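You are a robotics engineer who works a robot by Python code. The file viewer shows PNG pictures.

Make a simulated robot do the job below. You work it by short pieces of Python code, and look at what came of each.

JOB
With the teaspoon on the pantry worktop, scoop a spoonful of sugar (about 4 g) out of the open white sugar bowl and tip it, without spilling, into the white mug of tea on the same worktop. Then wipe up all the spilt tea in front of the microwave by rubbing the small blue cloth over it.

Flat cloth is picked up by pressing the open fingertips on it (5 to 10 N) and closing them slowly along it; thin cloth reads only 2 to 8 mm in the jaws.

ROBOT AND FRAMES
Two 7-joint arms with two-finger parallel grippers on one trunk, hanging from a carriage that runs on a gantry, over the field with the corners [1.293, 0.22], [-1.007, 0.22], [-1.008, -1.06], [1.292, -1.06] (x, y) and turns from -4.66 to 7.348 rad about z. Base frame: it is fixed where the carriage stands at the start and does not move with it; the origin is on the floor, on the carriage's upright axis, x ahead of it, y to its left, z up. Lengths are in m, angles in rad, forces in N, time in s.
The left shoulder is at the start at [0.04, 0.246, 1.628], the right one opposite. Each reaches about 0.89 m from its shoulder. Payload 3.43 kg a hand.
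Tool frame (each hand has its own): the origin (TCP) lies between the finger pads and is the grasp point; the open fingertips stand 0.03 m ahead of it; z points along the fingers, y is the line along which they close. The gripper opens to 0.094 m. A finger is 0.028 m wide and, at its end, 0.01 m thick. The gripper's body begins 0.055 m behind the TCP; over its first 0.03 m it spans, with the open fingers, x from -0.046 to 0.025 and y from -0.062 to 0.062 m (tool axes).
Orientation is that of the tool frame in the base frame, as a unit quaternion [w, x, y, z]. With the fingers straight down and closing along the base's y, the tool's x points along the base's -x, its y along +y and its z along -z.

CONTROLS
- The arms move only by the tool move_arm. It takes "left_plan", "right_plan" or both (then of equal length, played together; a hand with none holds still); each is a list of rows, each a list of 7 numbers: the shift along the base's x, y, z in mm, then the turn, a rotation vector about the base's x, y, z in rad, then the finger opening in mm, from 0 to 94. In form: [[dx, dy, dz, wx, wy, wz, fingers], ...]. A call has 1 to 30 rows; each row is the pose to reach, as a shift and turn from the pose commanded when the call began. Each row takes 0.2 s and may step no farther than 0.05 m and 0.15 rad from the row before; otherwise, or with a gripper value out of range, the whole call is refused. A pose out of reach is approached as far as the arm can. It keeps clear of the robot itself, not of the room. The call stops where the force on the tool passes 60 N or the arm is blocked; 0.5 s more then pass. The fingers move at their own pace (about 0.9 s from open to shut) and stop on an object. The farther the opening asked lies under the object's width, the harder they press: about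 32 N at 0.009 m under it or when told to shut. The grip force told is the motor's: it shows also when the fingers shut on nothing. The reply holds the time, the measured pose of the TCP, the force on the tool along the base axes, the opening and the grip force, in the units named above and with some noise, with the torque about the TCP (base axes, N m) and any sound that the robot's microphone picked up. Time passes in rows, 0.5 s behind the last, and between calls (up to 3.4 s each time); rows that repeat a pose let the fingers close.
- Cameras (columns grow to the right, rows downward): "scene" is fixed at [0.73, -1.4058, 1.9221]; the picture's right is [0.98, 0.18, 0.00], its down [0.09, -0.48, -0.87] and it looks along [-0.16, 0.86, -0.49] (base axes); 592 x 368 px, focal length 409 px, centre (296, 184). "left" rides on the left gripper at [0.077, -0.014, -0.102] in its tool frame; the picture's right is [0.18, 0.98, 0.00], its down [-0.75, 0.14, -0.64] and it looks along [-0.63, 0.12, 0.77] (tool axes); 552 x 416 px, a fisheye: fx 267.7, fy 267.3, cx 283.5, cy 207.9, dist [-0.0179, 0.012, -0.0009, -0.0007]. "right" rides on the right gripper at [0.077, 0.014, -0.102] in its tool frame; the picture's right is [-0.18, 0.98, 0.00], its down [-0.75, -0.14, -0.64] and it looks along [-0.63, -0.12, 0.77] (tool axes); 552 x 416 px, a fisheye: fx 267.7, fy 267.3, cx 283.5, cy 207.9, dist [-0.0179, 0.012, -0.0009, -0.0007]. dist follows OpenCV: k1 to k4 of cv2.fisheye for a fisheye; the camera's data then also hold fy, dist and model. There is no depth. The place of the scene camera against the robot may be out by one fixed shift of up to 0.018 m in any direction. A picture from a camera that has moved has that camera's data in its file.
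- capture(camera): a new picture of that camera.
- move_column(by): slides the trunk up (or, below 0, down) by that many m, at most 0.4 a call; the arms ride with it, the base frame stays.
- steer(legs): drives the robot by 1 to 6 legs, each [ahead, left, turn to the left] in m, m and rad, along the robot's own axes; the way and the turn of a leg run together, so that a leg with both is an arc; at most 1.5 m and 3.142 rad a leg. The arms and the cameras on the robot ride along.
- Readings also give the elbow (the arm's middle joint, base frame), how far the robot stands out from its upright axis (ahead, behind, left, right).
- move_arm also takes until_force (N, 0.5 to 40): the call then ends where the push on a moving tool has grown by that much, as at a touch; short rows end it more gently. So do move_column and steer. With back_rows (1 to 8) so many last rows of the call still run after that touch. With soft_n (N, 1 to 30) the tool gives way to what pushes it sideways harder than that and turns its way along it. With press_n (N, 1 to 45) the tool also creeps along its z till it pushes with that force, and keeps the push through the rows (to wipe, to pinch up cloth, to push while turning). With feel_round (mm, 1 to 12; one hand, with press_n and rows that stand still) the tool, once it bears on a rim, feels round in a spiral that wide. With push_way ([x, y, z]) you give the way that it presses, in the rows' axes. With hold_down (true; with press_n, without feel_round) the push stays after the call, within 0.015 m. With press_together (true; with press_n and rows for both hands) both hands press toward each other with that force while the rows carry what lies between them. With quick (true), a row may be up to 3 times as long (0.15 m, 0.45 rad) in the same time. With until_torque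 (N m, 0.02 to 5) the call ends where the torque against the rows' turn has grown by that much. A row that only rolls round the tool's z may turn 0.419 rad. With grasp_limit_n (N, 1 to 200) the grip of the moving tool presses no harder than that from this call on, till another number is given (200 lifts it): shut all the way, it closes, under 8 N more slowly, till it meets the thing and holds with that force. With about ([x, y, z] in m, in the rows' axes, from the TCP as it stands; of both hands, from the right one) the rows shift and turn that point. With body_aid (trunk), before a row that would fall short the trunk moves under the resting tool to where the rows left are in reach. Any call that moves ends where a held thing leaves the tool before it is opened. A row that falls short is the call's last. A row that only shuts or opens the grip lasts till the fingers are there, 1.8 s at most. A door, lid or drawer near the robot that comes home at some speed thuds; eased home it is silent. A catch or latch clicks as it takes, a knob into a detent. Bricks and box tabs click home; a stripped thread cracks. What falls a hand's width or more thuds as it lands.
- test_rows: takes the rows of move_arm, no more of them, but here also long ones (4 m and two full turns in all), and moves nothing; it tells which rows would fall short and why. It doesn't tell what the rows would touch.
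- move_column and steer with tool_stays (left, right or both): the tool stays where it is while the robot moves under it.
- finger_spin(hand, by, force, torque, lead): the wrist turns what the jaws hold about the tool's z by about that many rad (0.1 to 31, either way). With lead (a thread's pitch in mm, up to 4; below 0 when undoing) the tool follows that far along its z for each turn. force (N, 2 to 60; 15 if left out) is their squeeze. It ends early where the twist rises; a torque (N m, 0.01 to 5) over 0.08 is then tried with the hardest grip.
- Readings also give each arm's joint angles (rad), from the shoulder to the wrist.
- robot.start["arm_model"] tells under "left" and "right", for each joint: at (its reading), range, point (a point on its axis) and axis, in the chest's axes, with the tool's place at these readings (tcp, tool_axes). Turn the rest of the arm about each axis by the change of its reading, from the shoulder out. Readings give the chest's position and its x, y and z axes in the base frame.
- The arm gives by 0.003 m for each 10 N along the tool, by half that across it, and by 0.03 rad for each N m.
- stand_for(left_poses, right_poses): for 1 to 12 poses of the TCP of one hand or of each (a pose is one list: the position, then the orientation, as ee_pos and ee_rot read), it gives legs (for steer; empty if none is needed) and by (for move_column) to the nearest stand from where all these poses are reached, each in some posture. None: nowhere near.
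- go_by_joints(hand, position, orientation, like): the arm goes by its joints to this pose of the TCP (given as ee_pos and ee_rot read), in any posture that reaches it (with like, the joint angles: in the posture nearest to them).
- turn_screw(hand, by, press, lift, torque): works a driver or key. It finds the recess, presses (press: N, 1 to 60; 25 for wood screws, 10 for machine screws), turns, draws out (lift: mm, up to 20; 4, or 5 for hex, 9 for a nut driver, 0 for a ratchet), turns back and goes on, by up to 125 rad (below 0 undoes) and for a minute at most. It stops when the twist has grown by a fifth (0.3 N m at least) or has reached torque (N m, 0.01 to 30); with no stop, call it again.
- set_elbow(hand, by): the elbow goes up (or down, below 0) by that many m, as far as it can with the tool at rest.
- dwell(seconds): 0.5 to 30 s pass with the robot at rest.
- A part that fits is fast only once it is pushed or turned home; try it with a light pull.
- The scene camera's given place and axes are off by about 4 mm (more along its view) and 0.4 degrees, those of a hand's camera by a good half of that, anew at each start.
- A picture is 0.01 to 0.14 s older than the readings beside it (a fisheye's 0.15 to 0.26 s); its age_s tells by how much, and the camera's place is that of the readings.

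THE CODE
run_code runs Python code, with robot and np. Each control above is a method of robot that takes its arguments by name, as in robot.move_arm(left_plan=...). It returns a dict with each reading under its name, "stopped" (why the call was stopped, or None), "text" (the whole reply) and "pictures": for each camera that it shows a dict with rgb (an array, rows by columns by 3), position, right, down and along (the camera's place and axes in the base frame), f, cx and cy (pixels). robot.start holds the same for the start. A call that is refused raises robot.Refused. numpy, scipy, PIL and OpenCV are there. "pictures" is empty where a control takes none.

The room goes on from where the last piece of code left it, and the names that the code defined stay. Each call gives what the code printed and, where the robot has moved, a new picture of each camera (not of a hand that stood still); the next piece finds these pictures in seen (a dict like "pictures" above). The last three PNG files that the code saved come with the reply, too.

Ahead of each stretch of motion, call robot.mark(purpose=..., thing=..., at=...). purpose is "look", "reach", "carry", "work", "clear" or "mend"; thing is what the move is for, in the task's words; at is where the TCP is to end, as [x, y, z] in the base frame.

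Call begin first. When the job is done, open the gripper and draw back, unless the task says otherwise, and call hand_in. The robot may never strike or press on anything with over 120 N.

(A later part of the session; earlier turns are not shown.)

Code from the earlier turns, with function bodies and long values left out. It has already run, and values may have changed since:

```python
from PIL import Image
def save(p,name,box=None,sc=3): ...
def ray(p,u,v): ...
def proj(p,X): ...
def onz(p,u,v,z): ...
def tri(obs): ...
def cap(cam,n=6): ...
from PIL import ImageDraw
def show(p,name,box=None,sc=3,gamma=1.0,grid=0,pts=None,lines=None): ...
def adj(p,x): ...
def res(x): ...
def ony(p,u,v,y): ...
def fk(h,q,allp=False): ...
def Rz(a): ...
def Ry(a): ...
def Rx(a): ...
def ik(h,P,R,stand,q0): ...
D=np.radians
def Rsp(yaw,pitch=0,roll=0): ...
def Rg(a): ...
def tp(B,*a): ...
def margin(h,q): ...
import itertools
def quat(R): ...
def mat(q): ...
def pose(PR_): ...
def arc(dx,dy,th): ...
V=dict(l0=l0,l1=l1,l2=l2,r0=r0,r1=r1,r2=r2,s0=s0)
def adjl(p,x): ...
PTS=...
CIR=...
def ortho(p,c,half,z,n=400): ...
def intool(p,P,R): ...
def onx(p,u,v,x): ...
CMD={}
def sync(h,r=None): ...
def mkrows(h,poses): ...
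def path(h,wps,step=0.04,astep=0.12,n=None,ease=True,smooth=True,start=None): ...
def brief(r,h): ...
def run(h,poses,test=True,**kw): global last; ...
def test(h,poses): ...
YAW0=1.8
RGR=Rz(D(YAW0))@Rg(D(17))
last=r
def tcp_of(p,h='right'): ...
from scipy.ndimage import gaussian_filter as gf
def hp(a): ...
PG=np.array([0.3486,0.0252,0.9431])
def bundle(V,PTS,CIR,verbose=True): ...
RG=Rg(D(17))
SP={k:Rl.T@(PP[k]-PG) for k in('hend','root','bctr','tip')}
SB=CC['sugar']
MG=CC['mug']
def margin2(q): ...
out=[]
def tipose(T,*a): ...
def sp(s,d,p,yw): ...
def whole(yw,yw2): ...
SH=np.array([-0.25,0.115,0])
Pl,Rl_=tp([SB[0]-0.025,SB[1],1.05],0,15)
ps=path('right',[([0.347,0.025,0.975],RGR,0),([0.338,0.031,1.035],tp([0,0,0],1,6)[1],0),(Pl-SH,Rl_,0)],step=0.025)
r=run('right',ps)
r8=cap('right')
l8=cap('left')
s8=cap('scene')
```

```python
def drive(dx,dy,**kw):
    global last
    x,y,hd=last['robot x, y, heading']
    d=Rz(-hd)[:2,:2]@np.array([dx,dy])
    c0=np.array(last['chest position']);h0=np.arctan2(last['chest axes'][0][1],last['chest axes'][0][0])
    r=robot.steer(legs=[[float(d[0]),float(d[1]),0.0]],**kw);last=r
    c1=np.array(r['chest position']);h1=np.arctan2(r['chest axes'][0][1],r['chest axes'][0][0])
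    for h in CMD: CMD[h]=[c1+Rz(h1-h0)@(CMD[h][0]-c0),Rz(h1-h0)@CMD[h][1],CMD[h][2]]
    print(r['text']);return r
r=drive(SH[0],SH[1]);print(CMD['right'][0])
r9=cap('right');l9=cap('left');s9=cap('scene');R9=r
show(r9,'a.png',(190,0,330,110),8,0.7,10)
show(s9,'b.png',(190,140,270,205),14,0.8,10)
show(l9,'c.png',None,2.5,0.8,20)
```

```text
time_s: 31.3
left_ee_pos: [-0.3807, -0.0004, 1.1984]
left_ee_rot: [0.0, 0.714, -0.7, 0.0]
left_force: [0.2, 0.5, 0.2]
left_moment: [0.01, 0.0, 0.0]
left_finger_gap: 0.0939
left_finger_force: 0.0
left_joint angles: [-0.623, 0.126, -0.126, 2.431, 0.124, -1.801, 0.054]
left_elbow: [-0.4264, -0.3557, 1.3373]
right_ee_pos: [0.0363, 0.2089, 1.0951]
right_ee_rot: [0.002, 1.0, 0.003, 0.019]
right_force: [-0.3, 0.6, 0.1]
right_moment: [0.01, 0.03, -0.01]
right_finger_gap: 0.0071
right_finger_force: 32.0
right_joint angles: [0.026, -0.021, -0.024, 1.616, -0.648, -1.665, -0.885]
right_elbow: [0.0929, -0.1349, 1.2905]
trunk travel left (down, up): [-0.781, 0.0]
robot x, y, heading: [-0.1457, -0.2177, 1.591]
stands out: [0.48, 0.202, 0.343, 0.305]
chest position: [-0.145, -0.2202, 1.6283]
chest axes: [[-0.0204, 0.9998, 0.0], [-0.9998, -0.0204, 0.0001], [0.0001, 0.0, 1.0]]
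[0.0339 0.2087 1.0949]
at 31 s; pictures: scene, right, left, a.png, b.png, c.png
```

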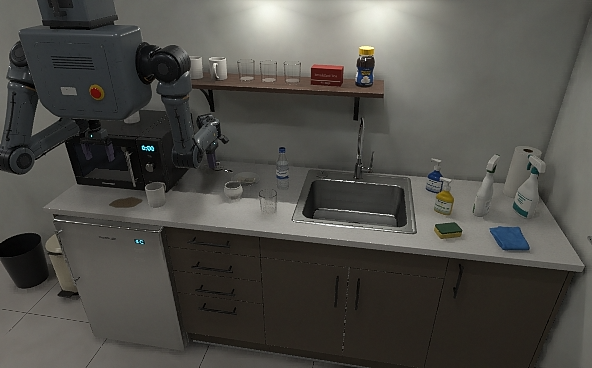

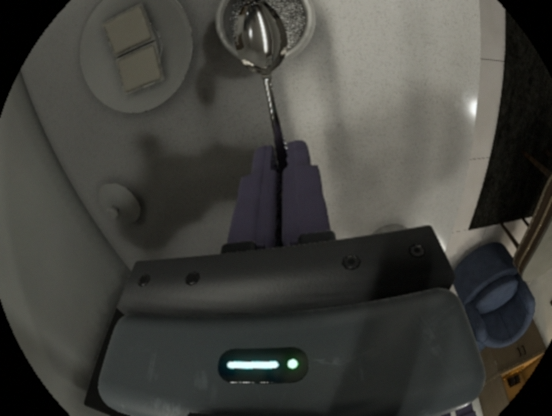

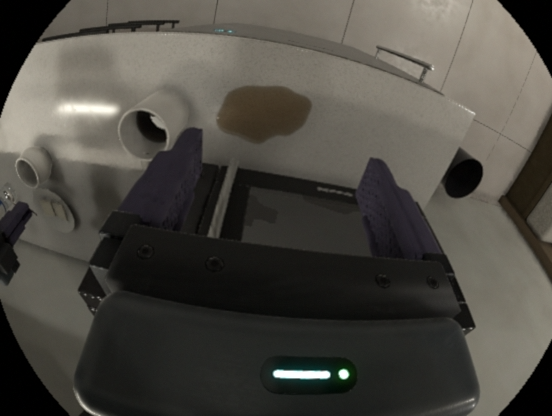

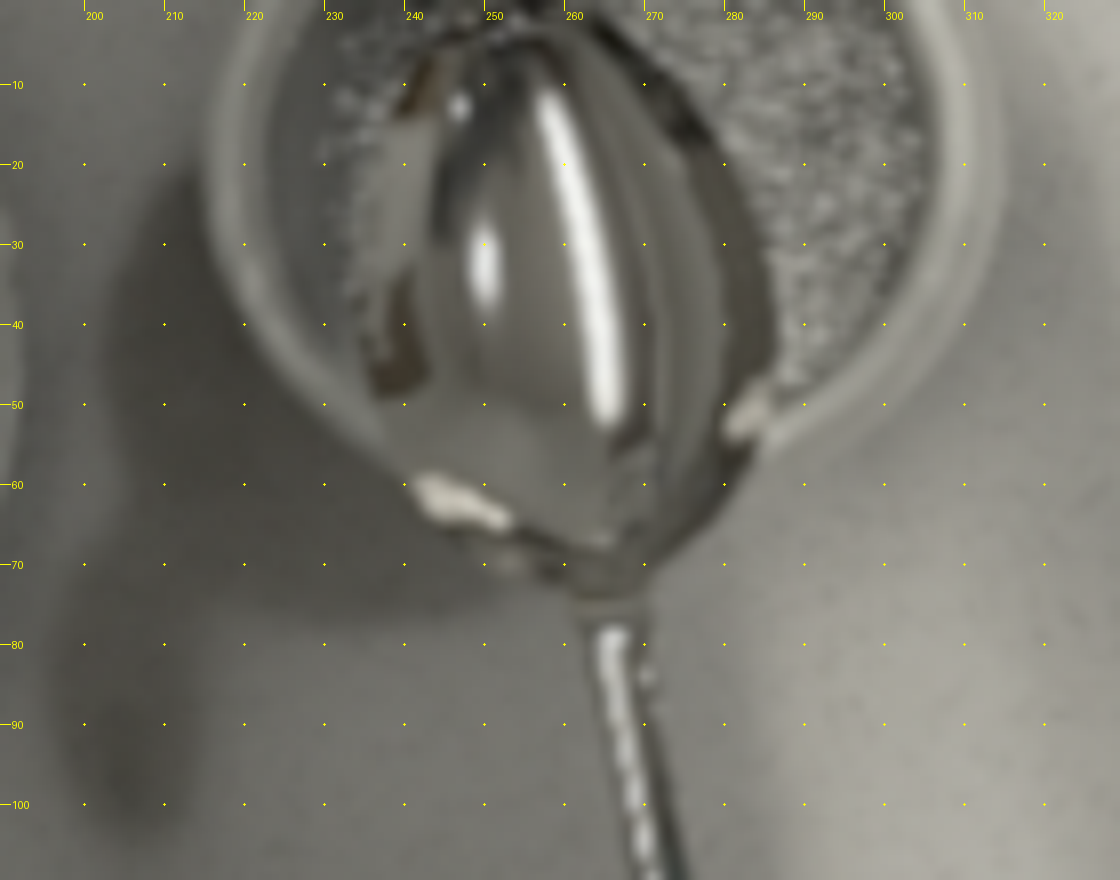

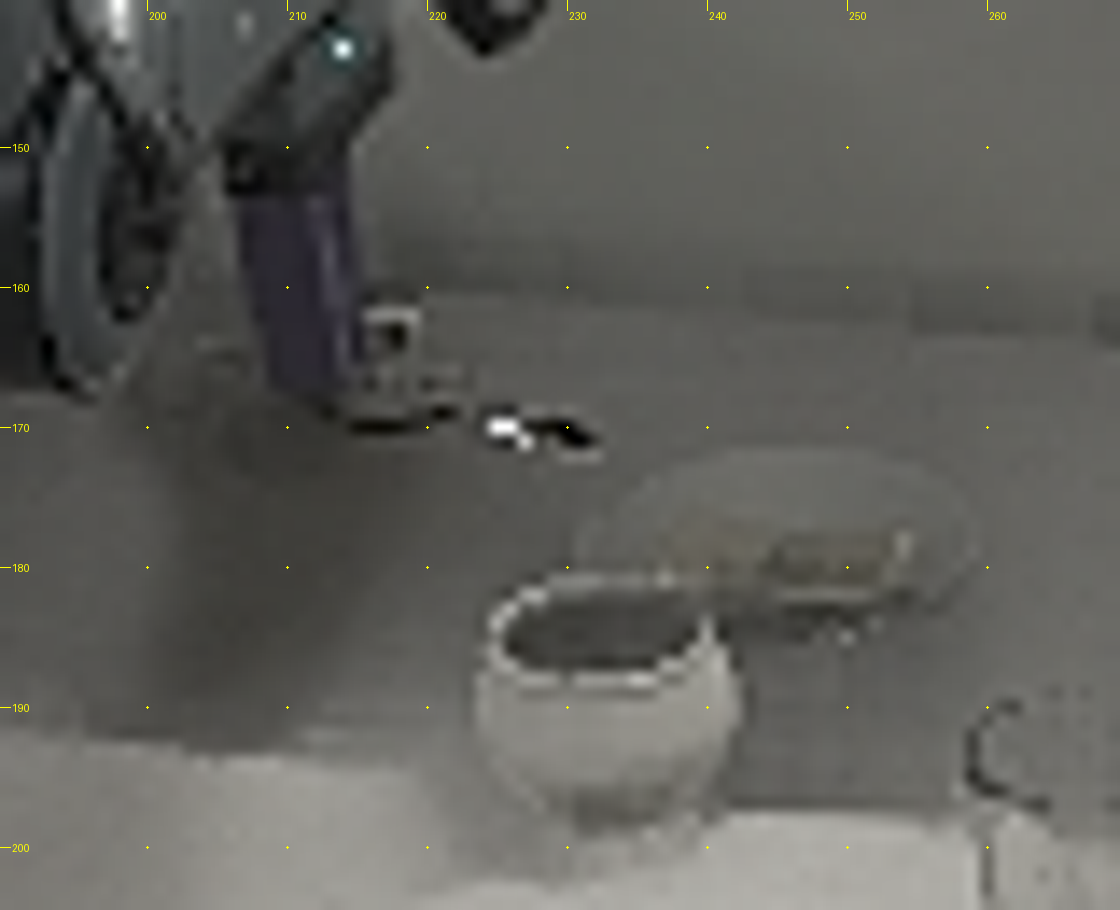

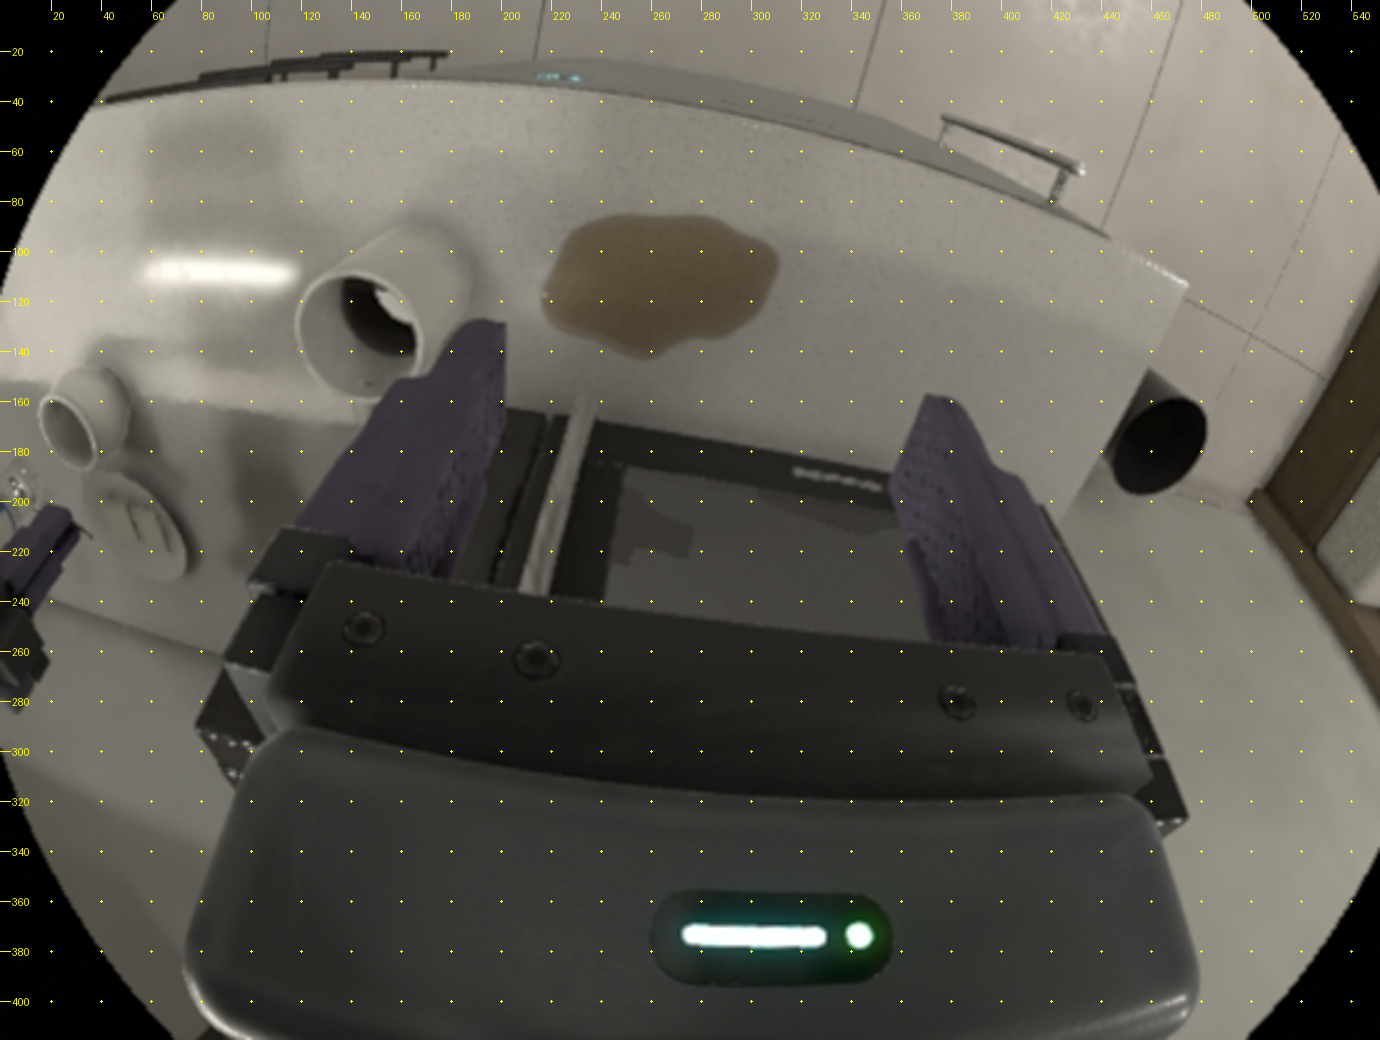

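```python
V['r9']=r9;V['l9']=l9;V['r8']=r8
CIR['sugar']['o']['r9']=[(223.3,4),(220.3,20),(222.3,34),(229,47),(286,53.5),(298,45),(306.5,31),(309,17),(306,3)]
CIR['glass']['o']['r8']=[(232,35.8),(205,51),(192.7,86),(205,118),(242,130.5),(268,123),(289,100),(292,80),(286,59)]
CIR['sugar']['o']['r8']=[(212,230),(196,234.5),(226,232.3)]
CIR['mug']['o']['l9']=[(118.3,130),(124,114.5),(140,109.3),(156,114.5),(167.3,135),(128,152),(146,159)]
BX,C,PP,CC=bundle(V,PTS,CIR)
def circ(c,r=None,z=None,n=40):
    t=np.linspace(0,2*np.pi,n);r=r or c[3];return np.stack([c[0]+r*np.cos(t),c[1]+r*np.sin(t),np.full(n,z or c[2])],1)
SB=CC['sugar'];MG=CC['mug']
fix=lambda p,h='right': adjl(p,BX[6:12] if h=='right' else BX[:6])
fixs=lambda p: adj(p,BX[12:18])
show(C['l1'],'a.png',(180,130,270,215),12,0.6,lines=[circ(SB)]+[circ(SB,np.sqrt(.0435**2-(z-.948)**2),z) for z in(0.935,0.945,0.955)])
show(C['l9'],'b.png',(0,80,200,230),6,0.8,10,lines=[circ(SB),circ(MG),circ(MG,0.035,0.96)]+[circ(SB,np.sqrt(.047**2-(z-.948)**2),z) for z in(0.915,0.93,0.945,0.96)])
rows=[np.hstack([ortho(C[v],SB,0.05,z,330) for v in('l0','l1','r2','r9')]) for z in (0.955,0.947,0.939)]
Image.fromarray(np.clip(np.vstack(rows)*1.8,0,255).astype(np.uint8)).save('c.png')
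def vis(p,z,n,half):
    xs=np.linspace(SB[0]-half,SB[0]+half,n);ys=np.linspace(SB[1]+half,SB[1]-half,n);X,Y=np.meshgrid(xs,ys)
    o=p['position'];t=(SB[2]-z)/(o[2]-z);return np.hypot(X+(o[0]-X)*t-SB[0],Y+(o[1]-Y)*t-SB[1])<0.029
for a,b in (('l0','l1'),('l0','r2'),('l1','r2')):
    o=[]
    for z in np.arange(0.925,0.97,0.003):
        m=vis(C[a],z,100,.04)&vis(C[b],z,100,.04)
        def h(p):
            g=ortho(p,SB,.04,z,100).mean(2);return (gf(g*m,1.2)/(gf(m*1.,1.2)+1e-6)-gf(g*m,5)/(gf(m*1.,5)+1e-6))[m]
        o.append(np.corrcoef(h(C[a]),h(C[b]))[0,1])
    print(a,b,np.round(o,2))
print(np.arange(0.925,0.97,0.003))
```

```text
L [-0.0005  0.0011  0.0009  0.0012  0.0007 -0.0028] R [-0.0005 -0.0007 -0.0029 -0.0054  0.0007  0.0012] S [ 0.0067 -0.0054  0.0062  0.0045  0.0039 -0.0038] rms 0.7511254036930947 max 3.9343297287382772
hend [0.3164 0.0253 0.9117] [0.0006 0.0006 0.0009]
bctr [0.4326 0.0277 0.919 ] [0.0008 0.0006 0.0016]
tip [0.4572 0.0278 0.9169] [0.0009 0.0006 0.0017]
root [0.4107 0.0276 0.9212] [0.0007 0.0006 0.0015]
mwc [-0.195   0.1635  0.9261] [0.0022 0.0014 0.0037]
sugar [0.1272 0.2102 0.9759 0.0362] [0.0006 0.0007 0.0011 0.0002]
mug [-0.2073  0.0839  1.0046  0.0377] [0.0011 0.0011 0.0014 0.0003]
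glass [0.322  0.1199 1.0004 0.0388] [0.0006 0.0006 0.001  0.0002]
l0 l1 [ 0.17  0.24  0.31  0.35  0.25  0.12  0.1   0.15  0.1  -0.04 -0.11 -0.05
  0.01 -0.01 -0.07]
l0 r2 [0.03 0.03 0.04 0.04 0.03 0.02 0.02 0.04 0.06 0.08 0.09 0.08 0.07 0.05
 0.03]
l1 r2 [0.34 0.39 0.41 0.4  0.33 0.25 0.19 0.18 0.2  0.26 0.29 0.28 0.25 0.22
 0.2 ]
[0.925 0.928 0.931 0.934 0.937 0.94  0.943 0.946 0.949 0.952 0.955 0.958
 0.961 0.964 0.967]
at 31 s; pictures: a.png, b.png, c.png
```

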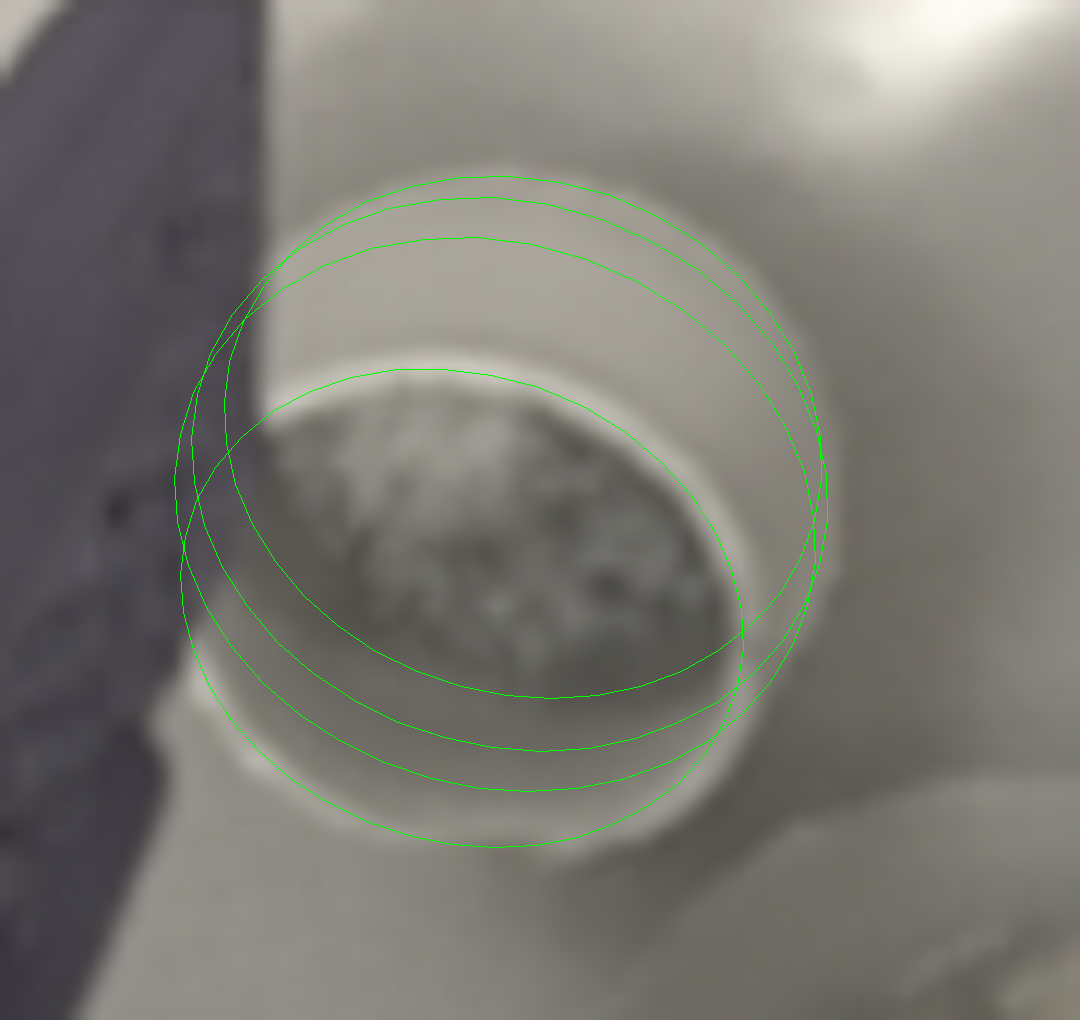

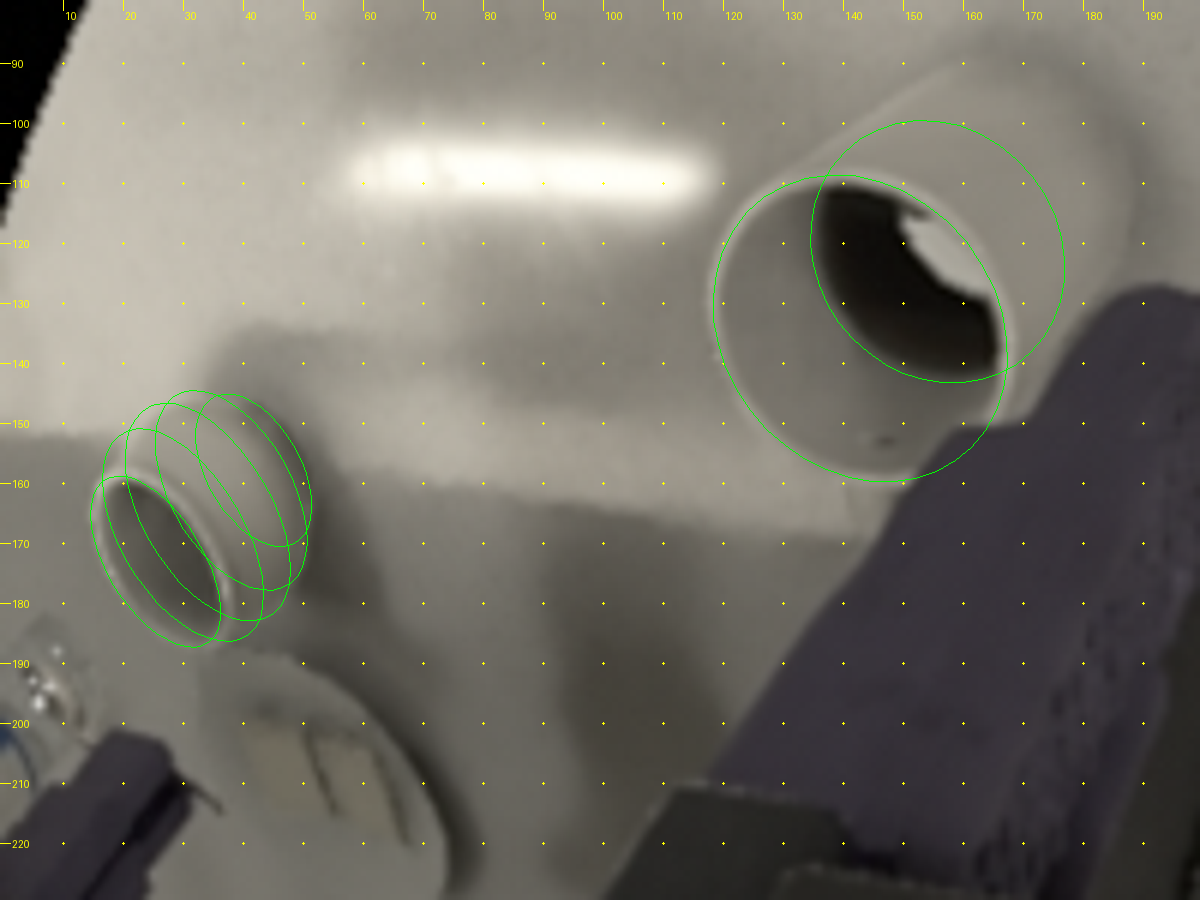

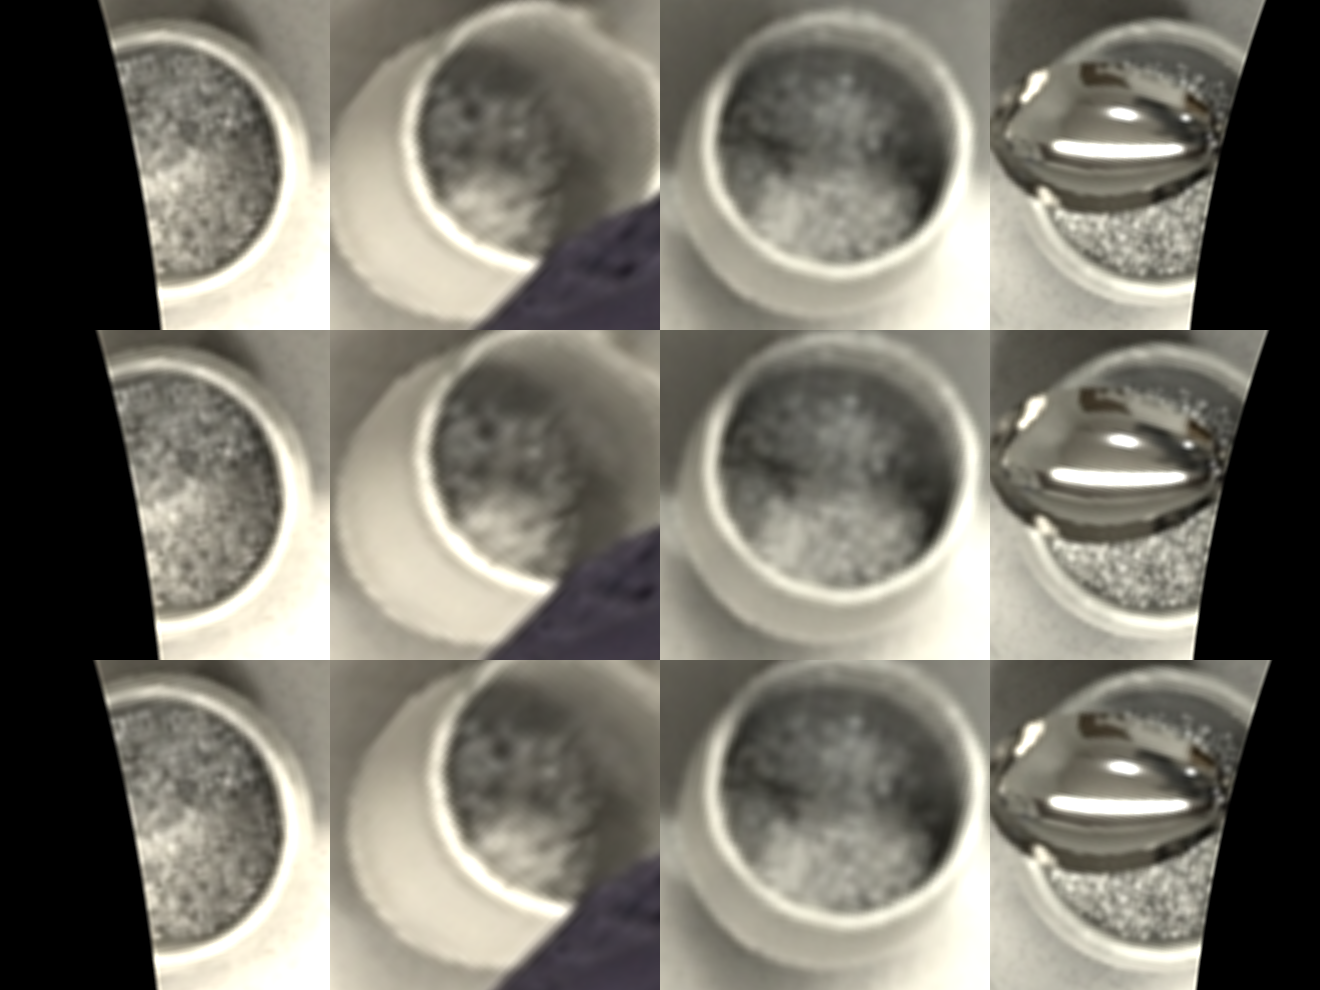

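```python
SP={k:Rz(D(YAW0)).T@(PP[k]-PG) for k in('hend','root','bctr','tip')};print(SP);OFF=-SP['bctr']
s8c=fixs(s8);T=ony(s8c,277.5,188,0.096)
for uv in((268.7,185.2),(267,184),(265,183.2),(263,183),(260.5,182.9)):
    print(uv,(Ry(D(15)).T@(ony(s8c,*uv,0.096)-T))*1000)
# outer profile by silhouettes: smallest radius touched at each height
sil={'l1':[(221,143.3),(210,145.5),(232,145.5),(241,151.5),(247,160),(249.6,170),(248.5,179),(245,185)],
     'r2':[(258,68.3),(270,70.5),(281,79),(286.8,89),(287.5,97),(285.5,108),(245,71.3),(235,79)],
     'l0':[(281,39.3),(319.5,5),(300,35)],'r9':[(315.3,19),(311,38),(299,52)],'r8':[(217,202.5),(200,207),(191,218)],
     's0':[(223.3,190),(242.3,190),(224.7,194),(240.7,194.5),(227.7,197.3),(238.5,197.5),(233,198.8)]}
zs=np.arange(0.912,0.977,0.006)
print('z   ',zs)
for v,L in sil.items():
    print(v,np.round([min(np.linalg.norm(onz(C[v],a,b,z)[:2]-SB[:2]) for a,b in L)*1000 for z in zs],1))
for uv in((222.7,20),(306.8,17),(230.5,45),(296.5,43.5),(218,20),(311.5,17)): print(np.linalg.norm(onz(C['r9'],*uv,SB[2])[:2]-SB[:2]))
for z in (0.928,0.934,0.94,0.946):
    print(z,[round(np.linalg.norm(onz(C[v],a,b,z)[:2]-SB[:2])*1000,1) for v,a,b in(('r9',229.5,18),('r9',231,37),('r9',305,25),('l1',223,185.5),('l1',213,182),('l1',205,173),('l1',238,180),('r2',256,118),('r2',244,112),('r2',235,96),('r2',272,114))])
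show(r8,'a.png',(175,190,245,265),14,0.6,10)
show(l9,'b.png',(5,135,65,195),16,0.7,10)
```

```text
{'hend': array([-0.0321,  0.0011, -0.0314]), 'root': array([ 0.0622,  0.0004, -0.0219]), 'bctr': array([ 0.0841, -0.0002, -0.0241]), 'tip': array([ 0.1087, -0.0008, -0.0262])}
(268.7, 185.2) [-40.3068   0.      -0.2841]
(267, 184) [-48.8314   0.       2.884 ]
(265, 183.2) [-58.1734   0.       3.6193]
(263, 183) [-66.8637   0.       1.4224]
(260.5, 182.9) [-77.5846   0.      -2.0636]
z    [0.912 0.918 0.924 0.93  0.936 0.942 0.948 0.954 0.96  0.966 0.972]
l1 [30.6 33.9 37.1 40.3 43.  44.8 45.1 43.6 42.6 41.9 41.7]
r2 [39.5 40.6 41.7 42.7 43.5 43.7 43.9 44.  44.  43.4 42.9]
l0 [46.5 46.1 45.7 45.3 44.9 44.5 44.1 43.7 43.3 42.6 41.9]
r9 [46.7 46.2 45.6 45.1 44.5 44.  43.4 42.9 42.4 41.8 41.2]
r8 [30.  33.9 38.  42.4 46.8 47.3 47.9 49.2 51.2 53.8 56.9]
s0 [27.6 32.2 39.  39.2 41.7 45.8 43.7 44.1 46.9 51.9 58.3]
0.03295053312583575
0.03406877060763274
0.03509513714902714
0.03432855695062026
0.03684294351782002
0.03779346848275536
0.928 [np.float64(36.9), np.float64(39.1), np.float64(36.4), np.float64(42.2), np.float64(41.3), np.float64(37.8), np.float64(37.4), np.float64(40.7), np.float64(37.8), np.float64(36.4), np.float64(39.8)]
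0.934 [np.float64(35.7), np.float64(38.0), np.float64(36.0), np.float64(37.8), np.float64(36.8), np.float64(34.4), np.float64(34.9), np.float64(38.4), np.float64(35.6), np.float64(35.3), np.float64(38.1)]
0.94 [np.float64(34.5), np.float64(36.9), np.float64(35.6), np.float64(33.5), np.float64(32.3), np.float64(31.3), np.float64(32.8), np.float64(36.0), np.float64(33.3), np.float64(34.3), np.float64(36.5)]
0.946 [np.float64(33.3), np.float64(35.9), np.float64(35.2), np.float64(29.1), np.float64(27.9), np.float64(28.4), np.float64(31.2), np.float64(33.7), np.float64(31.1), np.float64(33.3), np.float64(34.9)]
at 31 s; pictures: a.png, b.png
```

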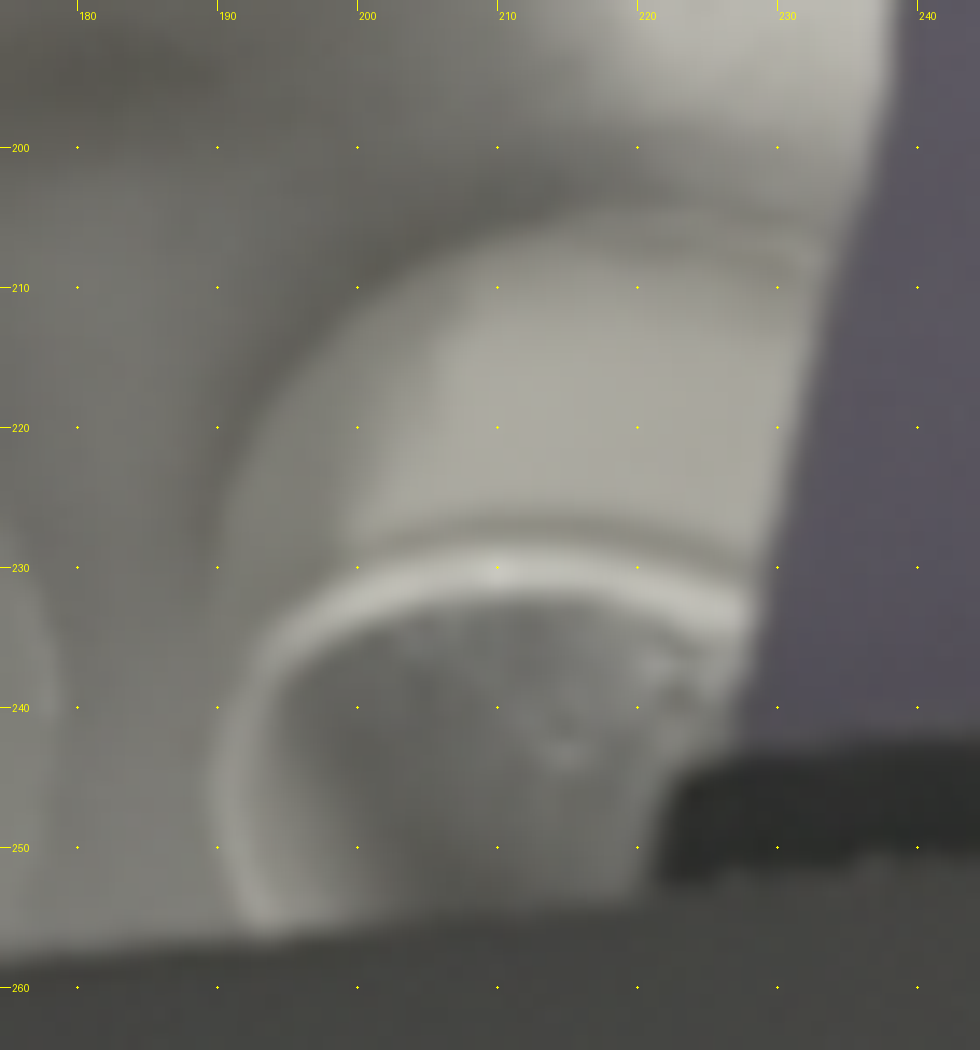

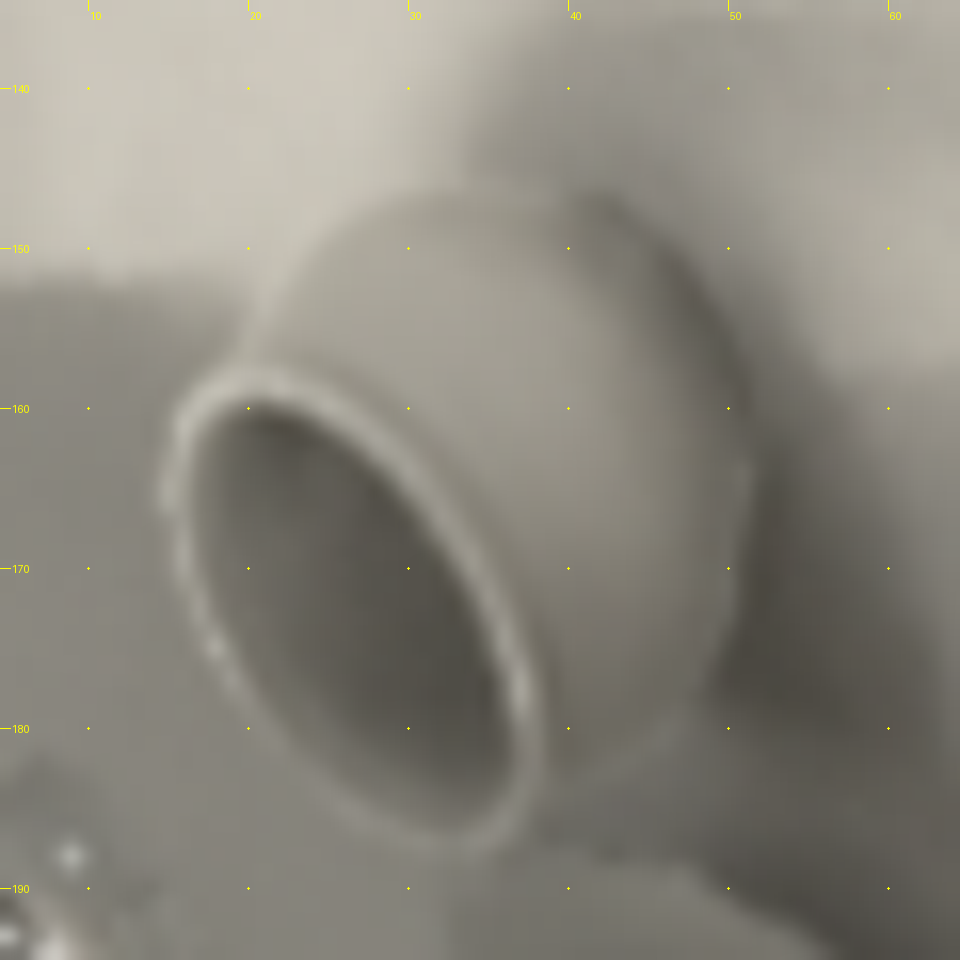

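```python
under=np.array([(0,0),(-3,-2.3),(-8,-4.4),(-15,-6),(-25,-6.6),(-33,-5.3),(-40,-2.3),(-46.5,1.5),(-52,2),(-58,2),(-67,-0.2),(-77,-3.2),(-87,-4.5),(-114,-6.6),(-141,-6.6)])
from scipy.interpolate import interp1d
ux=np.linspace(0,-141,283);U=np.stack([ux,interp1d(under[:,0],under[:,1])(ux)],1)
inner=np.array([(0,60.5),(20,60.5),(27,58),(33,52),(36.3,46),(39,40),(40.4,34),(40.4,28),(39.7,22),(38.5,16),(36.6,10),(34.6,4),(34.2,0),(36,-0.8),(37.5,0),(38,4),(42,16),(43.7,30)])
def dens(A,n=12): return np.concatenate([np.linspace(a,b,n) for a,b in zip(A,A[1:])])
Wl=dens(inner)*[1,-1]
def sp2(s,d,p):
    c,sn=np.cos(D(p)),np.sin(D(p));return np.stack([s+U[:,0]*c+U[:,1]*sn,-d-U[:,0]*sn+U[:,1]*c],1)
from scipy.spatial.distance import cdist
def clear(s,d,p):
    Q=sp2(s,d,p);return round(cdist(Q,Wl*[-1,1]).min(),1),round(cdist(Q,Wl).min(),1)
SC=[(-14,-8,52),(-13,15,62),(-13,33,66),(-11,45,66),(-6,54,65),(3,56.5,59),(12,56.5,54),(20,56,50),(27,53.5,45.5),(32,49,41),(35.3,43,36),(37.5,36,31),(38,28,25),(37,20,19),(35,12,13),(32.5,4,6.5),(31,-4,1),(30,-14,-4),(29,-28,-5)]
im=Image.new('RGB',(1000,900),'white');dr=ImageDraw.Draw(im);Tt=lambda A:[(700+5*x,550-5*y) for x,y in A]
dr.line(Tt(Wl),fill='black',width=2);dr.line(Tt(Wl*[-1,1]),fill='black',width=2);dr.line(Tt([(-37,-43),(37,-43)]),fill='red')
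for a in SC: print(a,clear(*a));dr.line(Tt(sp2(*a)),fill='blue')
im.save('a.png')
def tail(yw,yw2): return [tp([-0.03,0.15,1.035],(yw+yw2)/2,-5),tp([MG[0],MG[1],1.03],yw2,-5),tp([MG[0],MG[1],1.02],yw2,5,50),tp([MG[0],MG[1],1.02],yw2,10,105),tp([MG[0]+0.05,MG[1],1.06],yw2,10,60)]
for yw in (0,-12,-25):
    print(yw);t=test('right',[[*sp(*a,yw),0] for a in SC]+[[*x,0] for x in tail(yw,80)])
```

```text
(-14, -8, 52) (np.float64(16.4), np.float64(48.9))
(-13, 15, 62) (np.float64(5.2), np.float64(47.3))
(-13, 33, 66) (np.float64(2.9), np.float64(30.4))
(-11, 45, 66) (np.float64(4.7), np.float64(19.0))
(-6, 54, 65) (np.float64(3.9), np.float64(8.8))
(3, 56.5, 59) (np.float64(2.3), np.float64(4.1))
(12, 56.5, 54) (np.float64(2.1), np.float64(4.1))
(20, 56, 50) (np.float64(2.2), np.float64(4.2))
(27, 53.5, 45.5) (np.float64(2.4), np.float64(3.2))
(32, 49, 41) (np.float64(2.6), np.float64(2.3))
(35.3, 43, 36) (np.float64(2.3), np.float64(2.1))
(37.5, 36, 31) (np.float64(2.4), np.float64(2.4))
(38, 28, 25) (np.float64(1.7), np.float64(2.4))
(37, 20, 19) (np.float64(1.2), np.float64(2.3))
(35, 12, 13) (np.float64(1.7), np.float64(2.1))
(32.5, 4, 6.5) (np.float64(2.2), np.float64(2.1))
(31, -4, 1) (np.float64(4.0), np.float64(5.1))
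(30, -14, -4) (np.float64(8.1), np.float64(13.5))
(29, -28, -5) (np.float64(20.3), np.float64(26.2))
0
right hand would fall short: row 1, 2, 3, 4, 5, 6, 7, 8, 9, 10, 11, 12, 13, 14, 15, 16, 17 (row 1: the arm would meet the robot's body; short by 0.015 m and 0.244 rad; another posture of the arm reaches the last pose; with body_aid the robot looks for a place from which the rows are in reach)
-12
right hand would fall short: row 1, 2, 3, 4, 5, 6, 7, 8, 9, 10 (row 1: the arm would meet the robot's body; short by 0.025 m and 0.454 rad; another posture of the arm reaches the last pose; with body_aid the robot looks for a place from which the rows are in reach)
-25
right hand would fall short: row 1, 2, 3, 4 (row 1: the arm would meet the robot's body; short by 0.009 m and 0.14 rad; another posture of the arm reaches the last pose; with body_aid the robot looks for a place from which the rows are in reach)
at 31 s; pictures: scene, a.png
```

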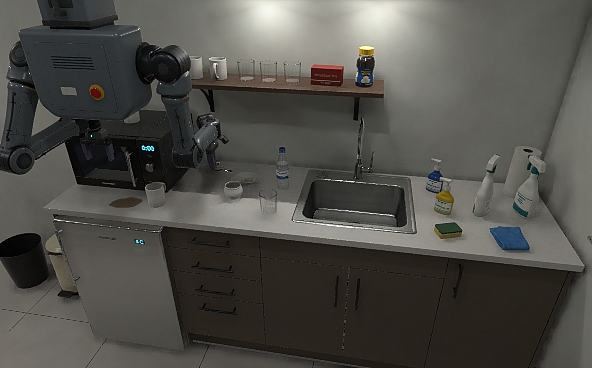

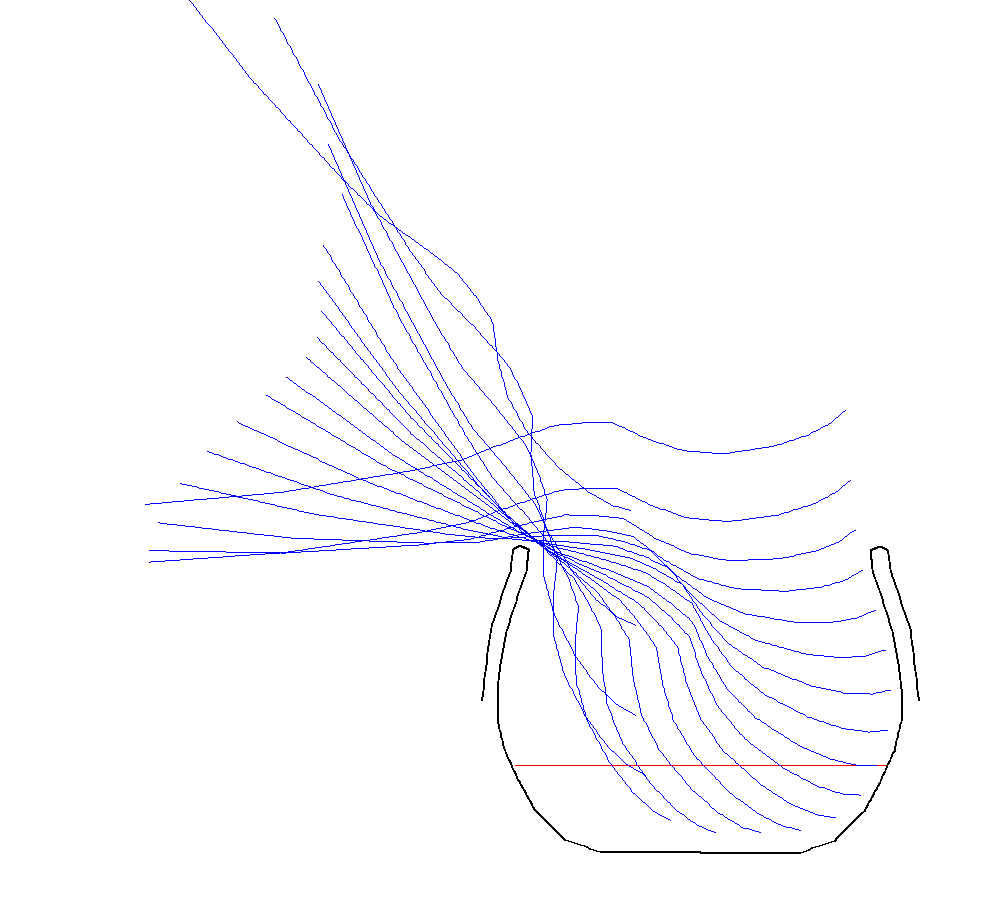

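```python
stand=(*last['chest position'],np.arctan2(last['chest axes'][0][1],last['chest axes'][0][0]))
for yw in (0,-25,20,40):
  for pre in ([(5,-10,22),(0,5,35),(-5,20,50)],[(10,-15,15),(10,12,28),(0,28,48)],[(0,-40,35),(-10,0,50)]):
    t=robot.test_rows(right_plan=mkrows('right',[[*sp(*a,yw),0] for a in pre+SC[2:]]+[[*x,0] for x in tail(yw,80)]))
    print(yw,pre,t['text'][:200])
```

```text
0 [(5, -10, 22), (0, 5, 35), (-5, 20, 50)] every row is in reach
0 [(10, -15, 15), (10, 12, 28), (0, 28, 48)] every row is in reach
0 [(0, -40, 35), (-10, 0, 50)] right hand would fall short: row 2, 3, 4, 5, 6, 7, 8, 9, 10, 11, 12, 13, 14, 15, 16, 17 (row 2: the arm would meet the robot's body; short by 0.021 m and 0.209 rad; another posture of the arm reaches 
-25 [(5, -10, 22), (0, 5, 35), (-5, 20, 50)] every row is in reach
-25 [(10, -15, 15), (10, 12, 28), (0, 28, 48)] every row is in reach
-25 [(0, -40, 35), (-10, 0, 50)] every row is in reach
20 [(5, -10, 22), (0, 5, 35), (-5, 20, 50)] right hand would fall short: row 3, 12, 13, 14, 15, 16, 17, 18, 19, 20, 21, 22, 23, 24, 25 (row 3: the arm would meet the robot's body; short by 0.019 m and 0.262 rad; another posture of the arm reach
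20 [(10, -15, 15), (10, 12, 28), (0, 28, 48)] every row is in reach
20 [(0, -40, 35), (-10, 0, 50)] right hand would fall short: row 11, 12, 13, 14, 15, 16, 17, 18, 19, 20, 21, 22, 23, 24 (row 11: the arm would meet the robot's body; short by 0.006 m and 0.122 rad; another posture of the arm reaches
40 [(5, -10, 22), (0, 5, 35), (-5, 20, 50)] every row is in reach
40 [(10, -15, 15), (10, 12, 28), (0, 28, 48)] every row is in reach
40 [(0, -40, 35), (-10, 0, 50)] every row is in reach
at 31 s; pictures: scene
```

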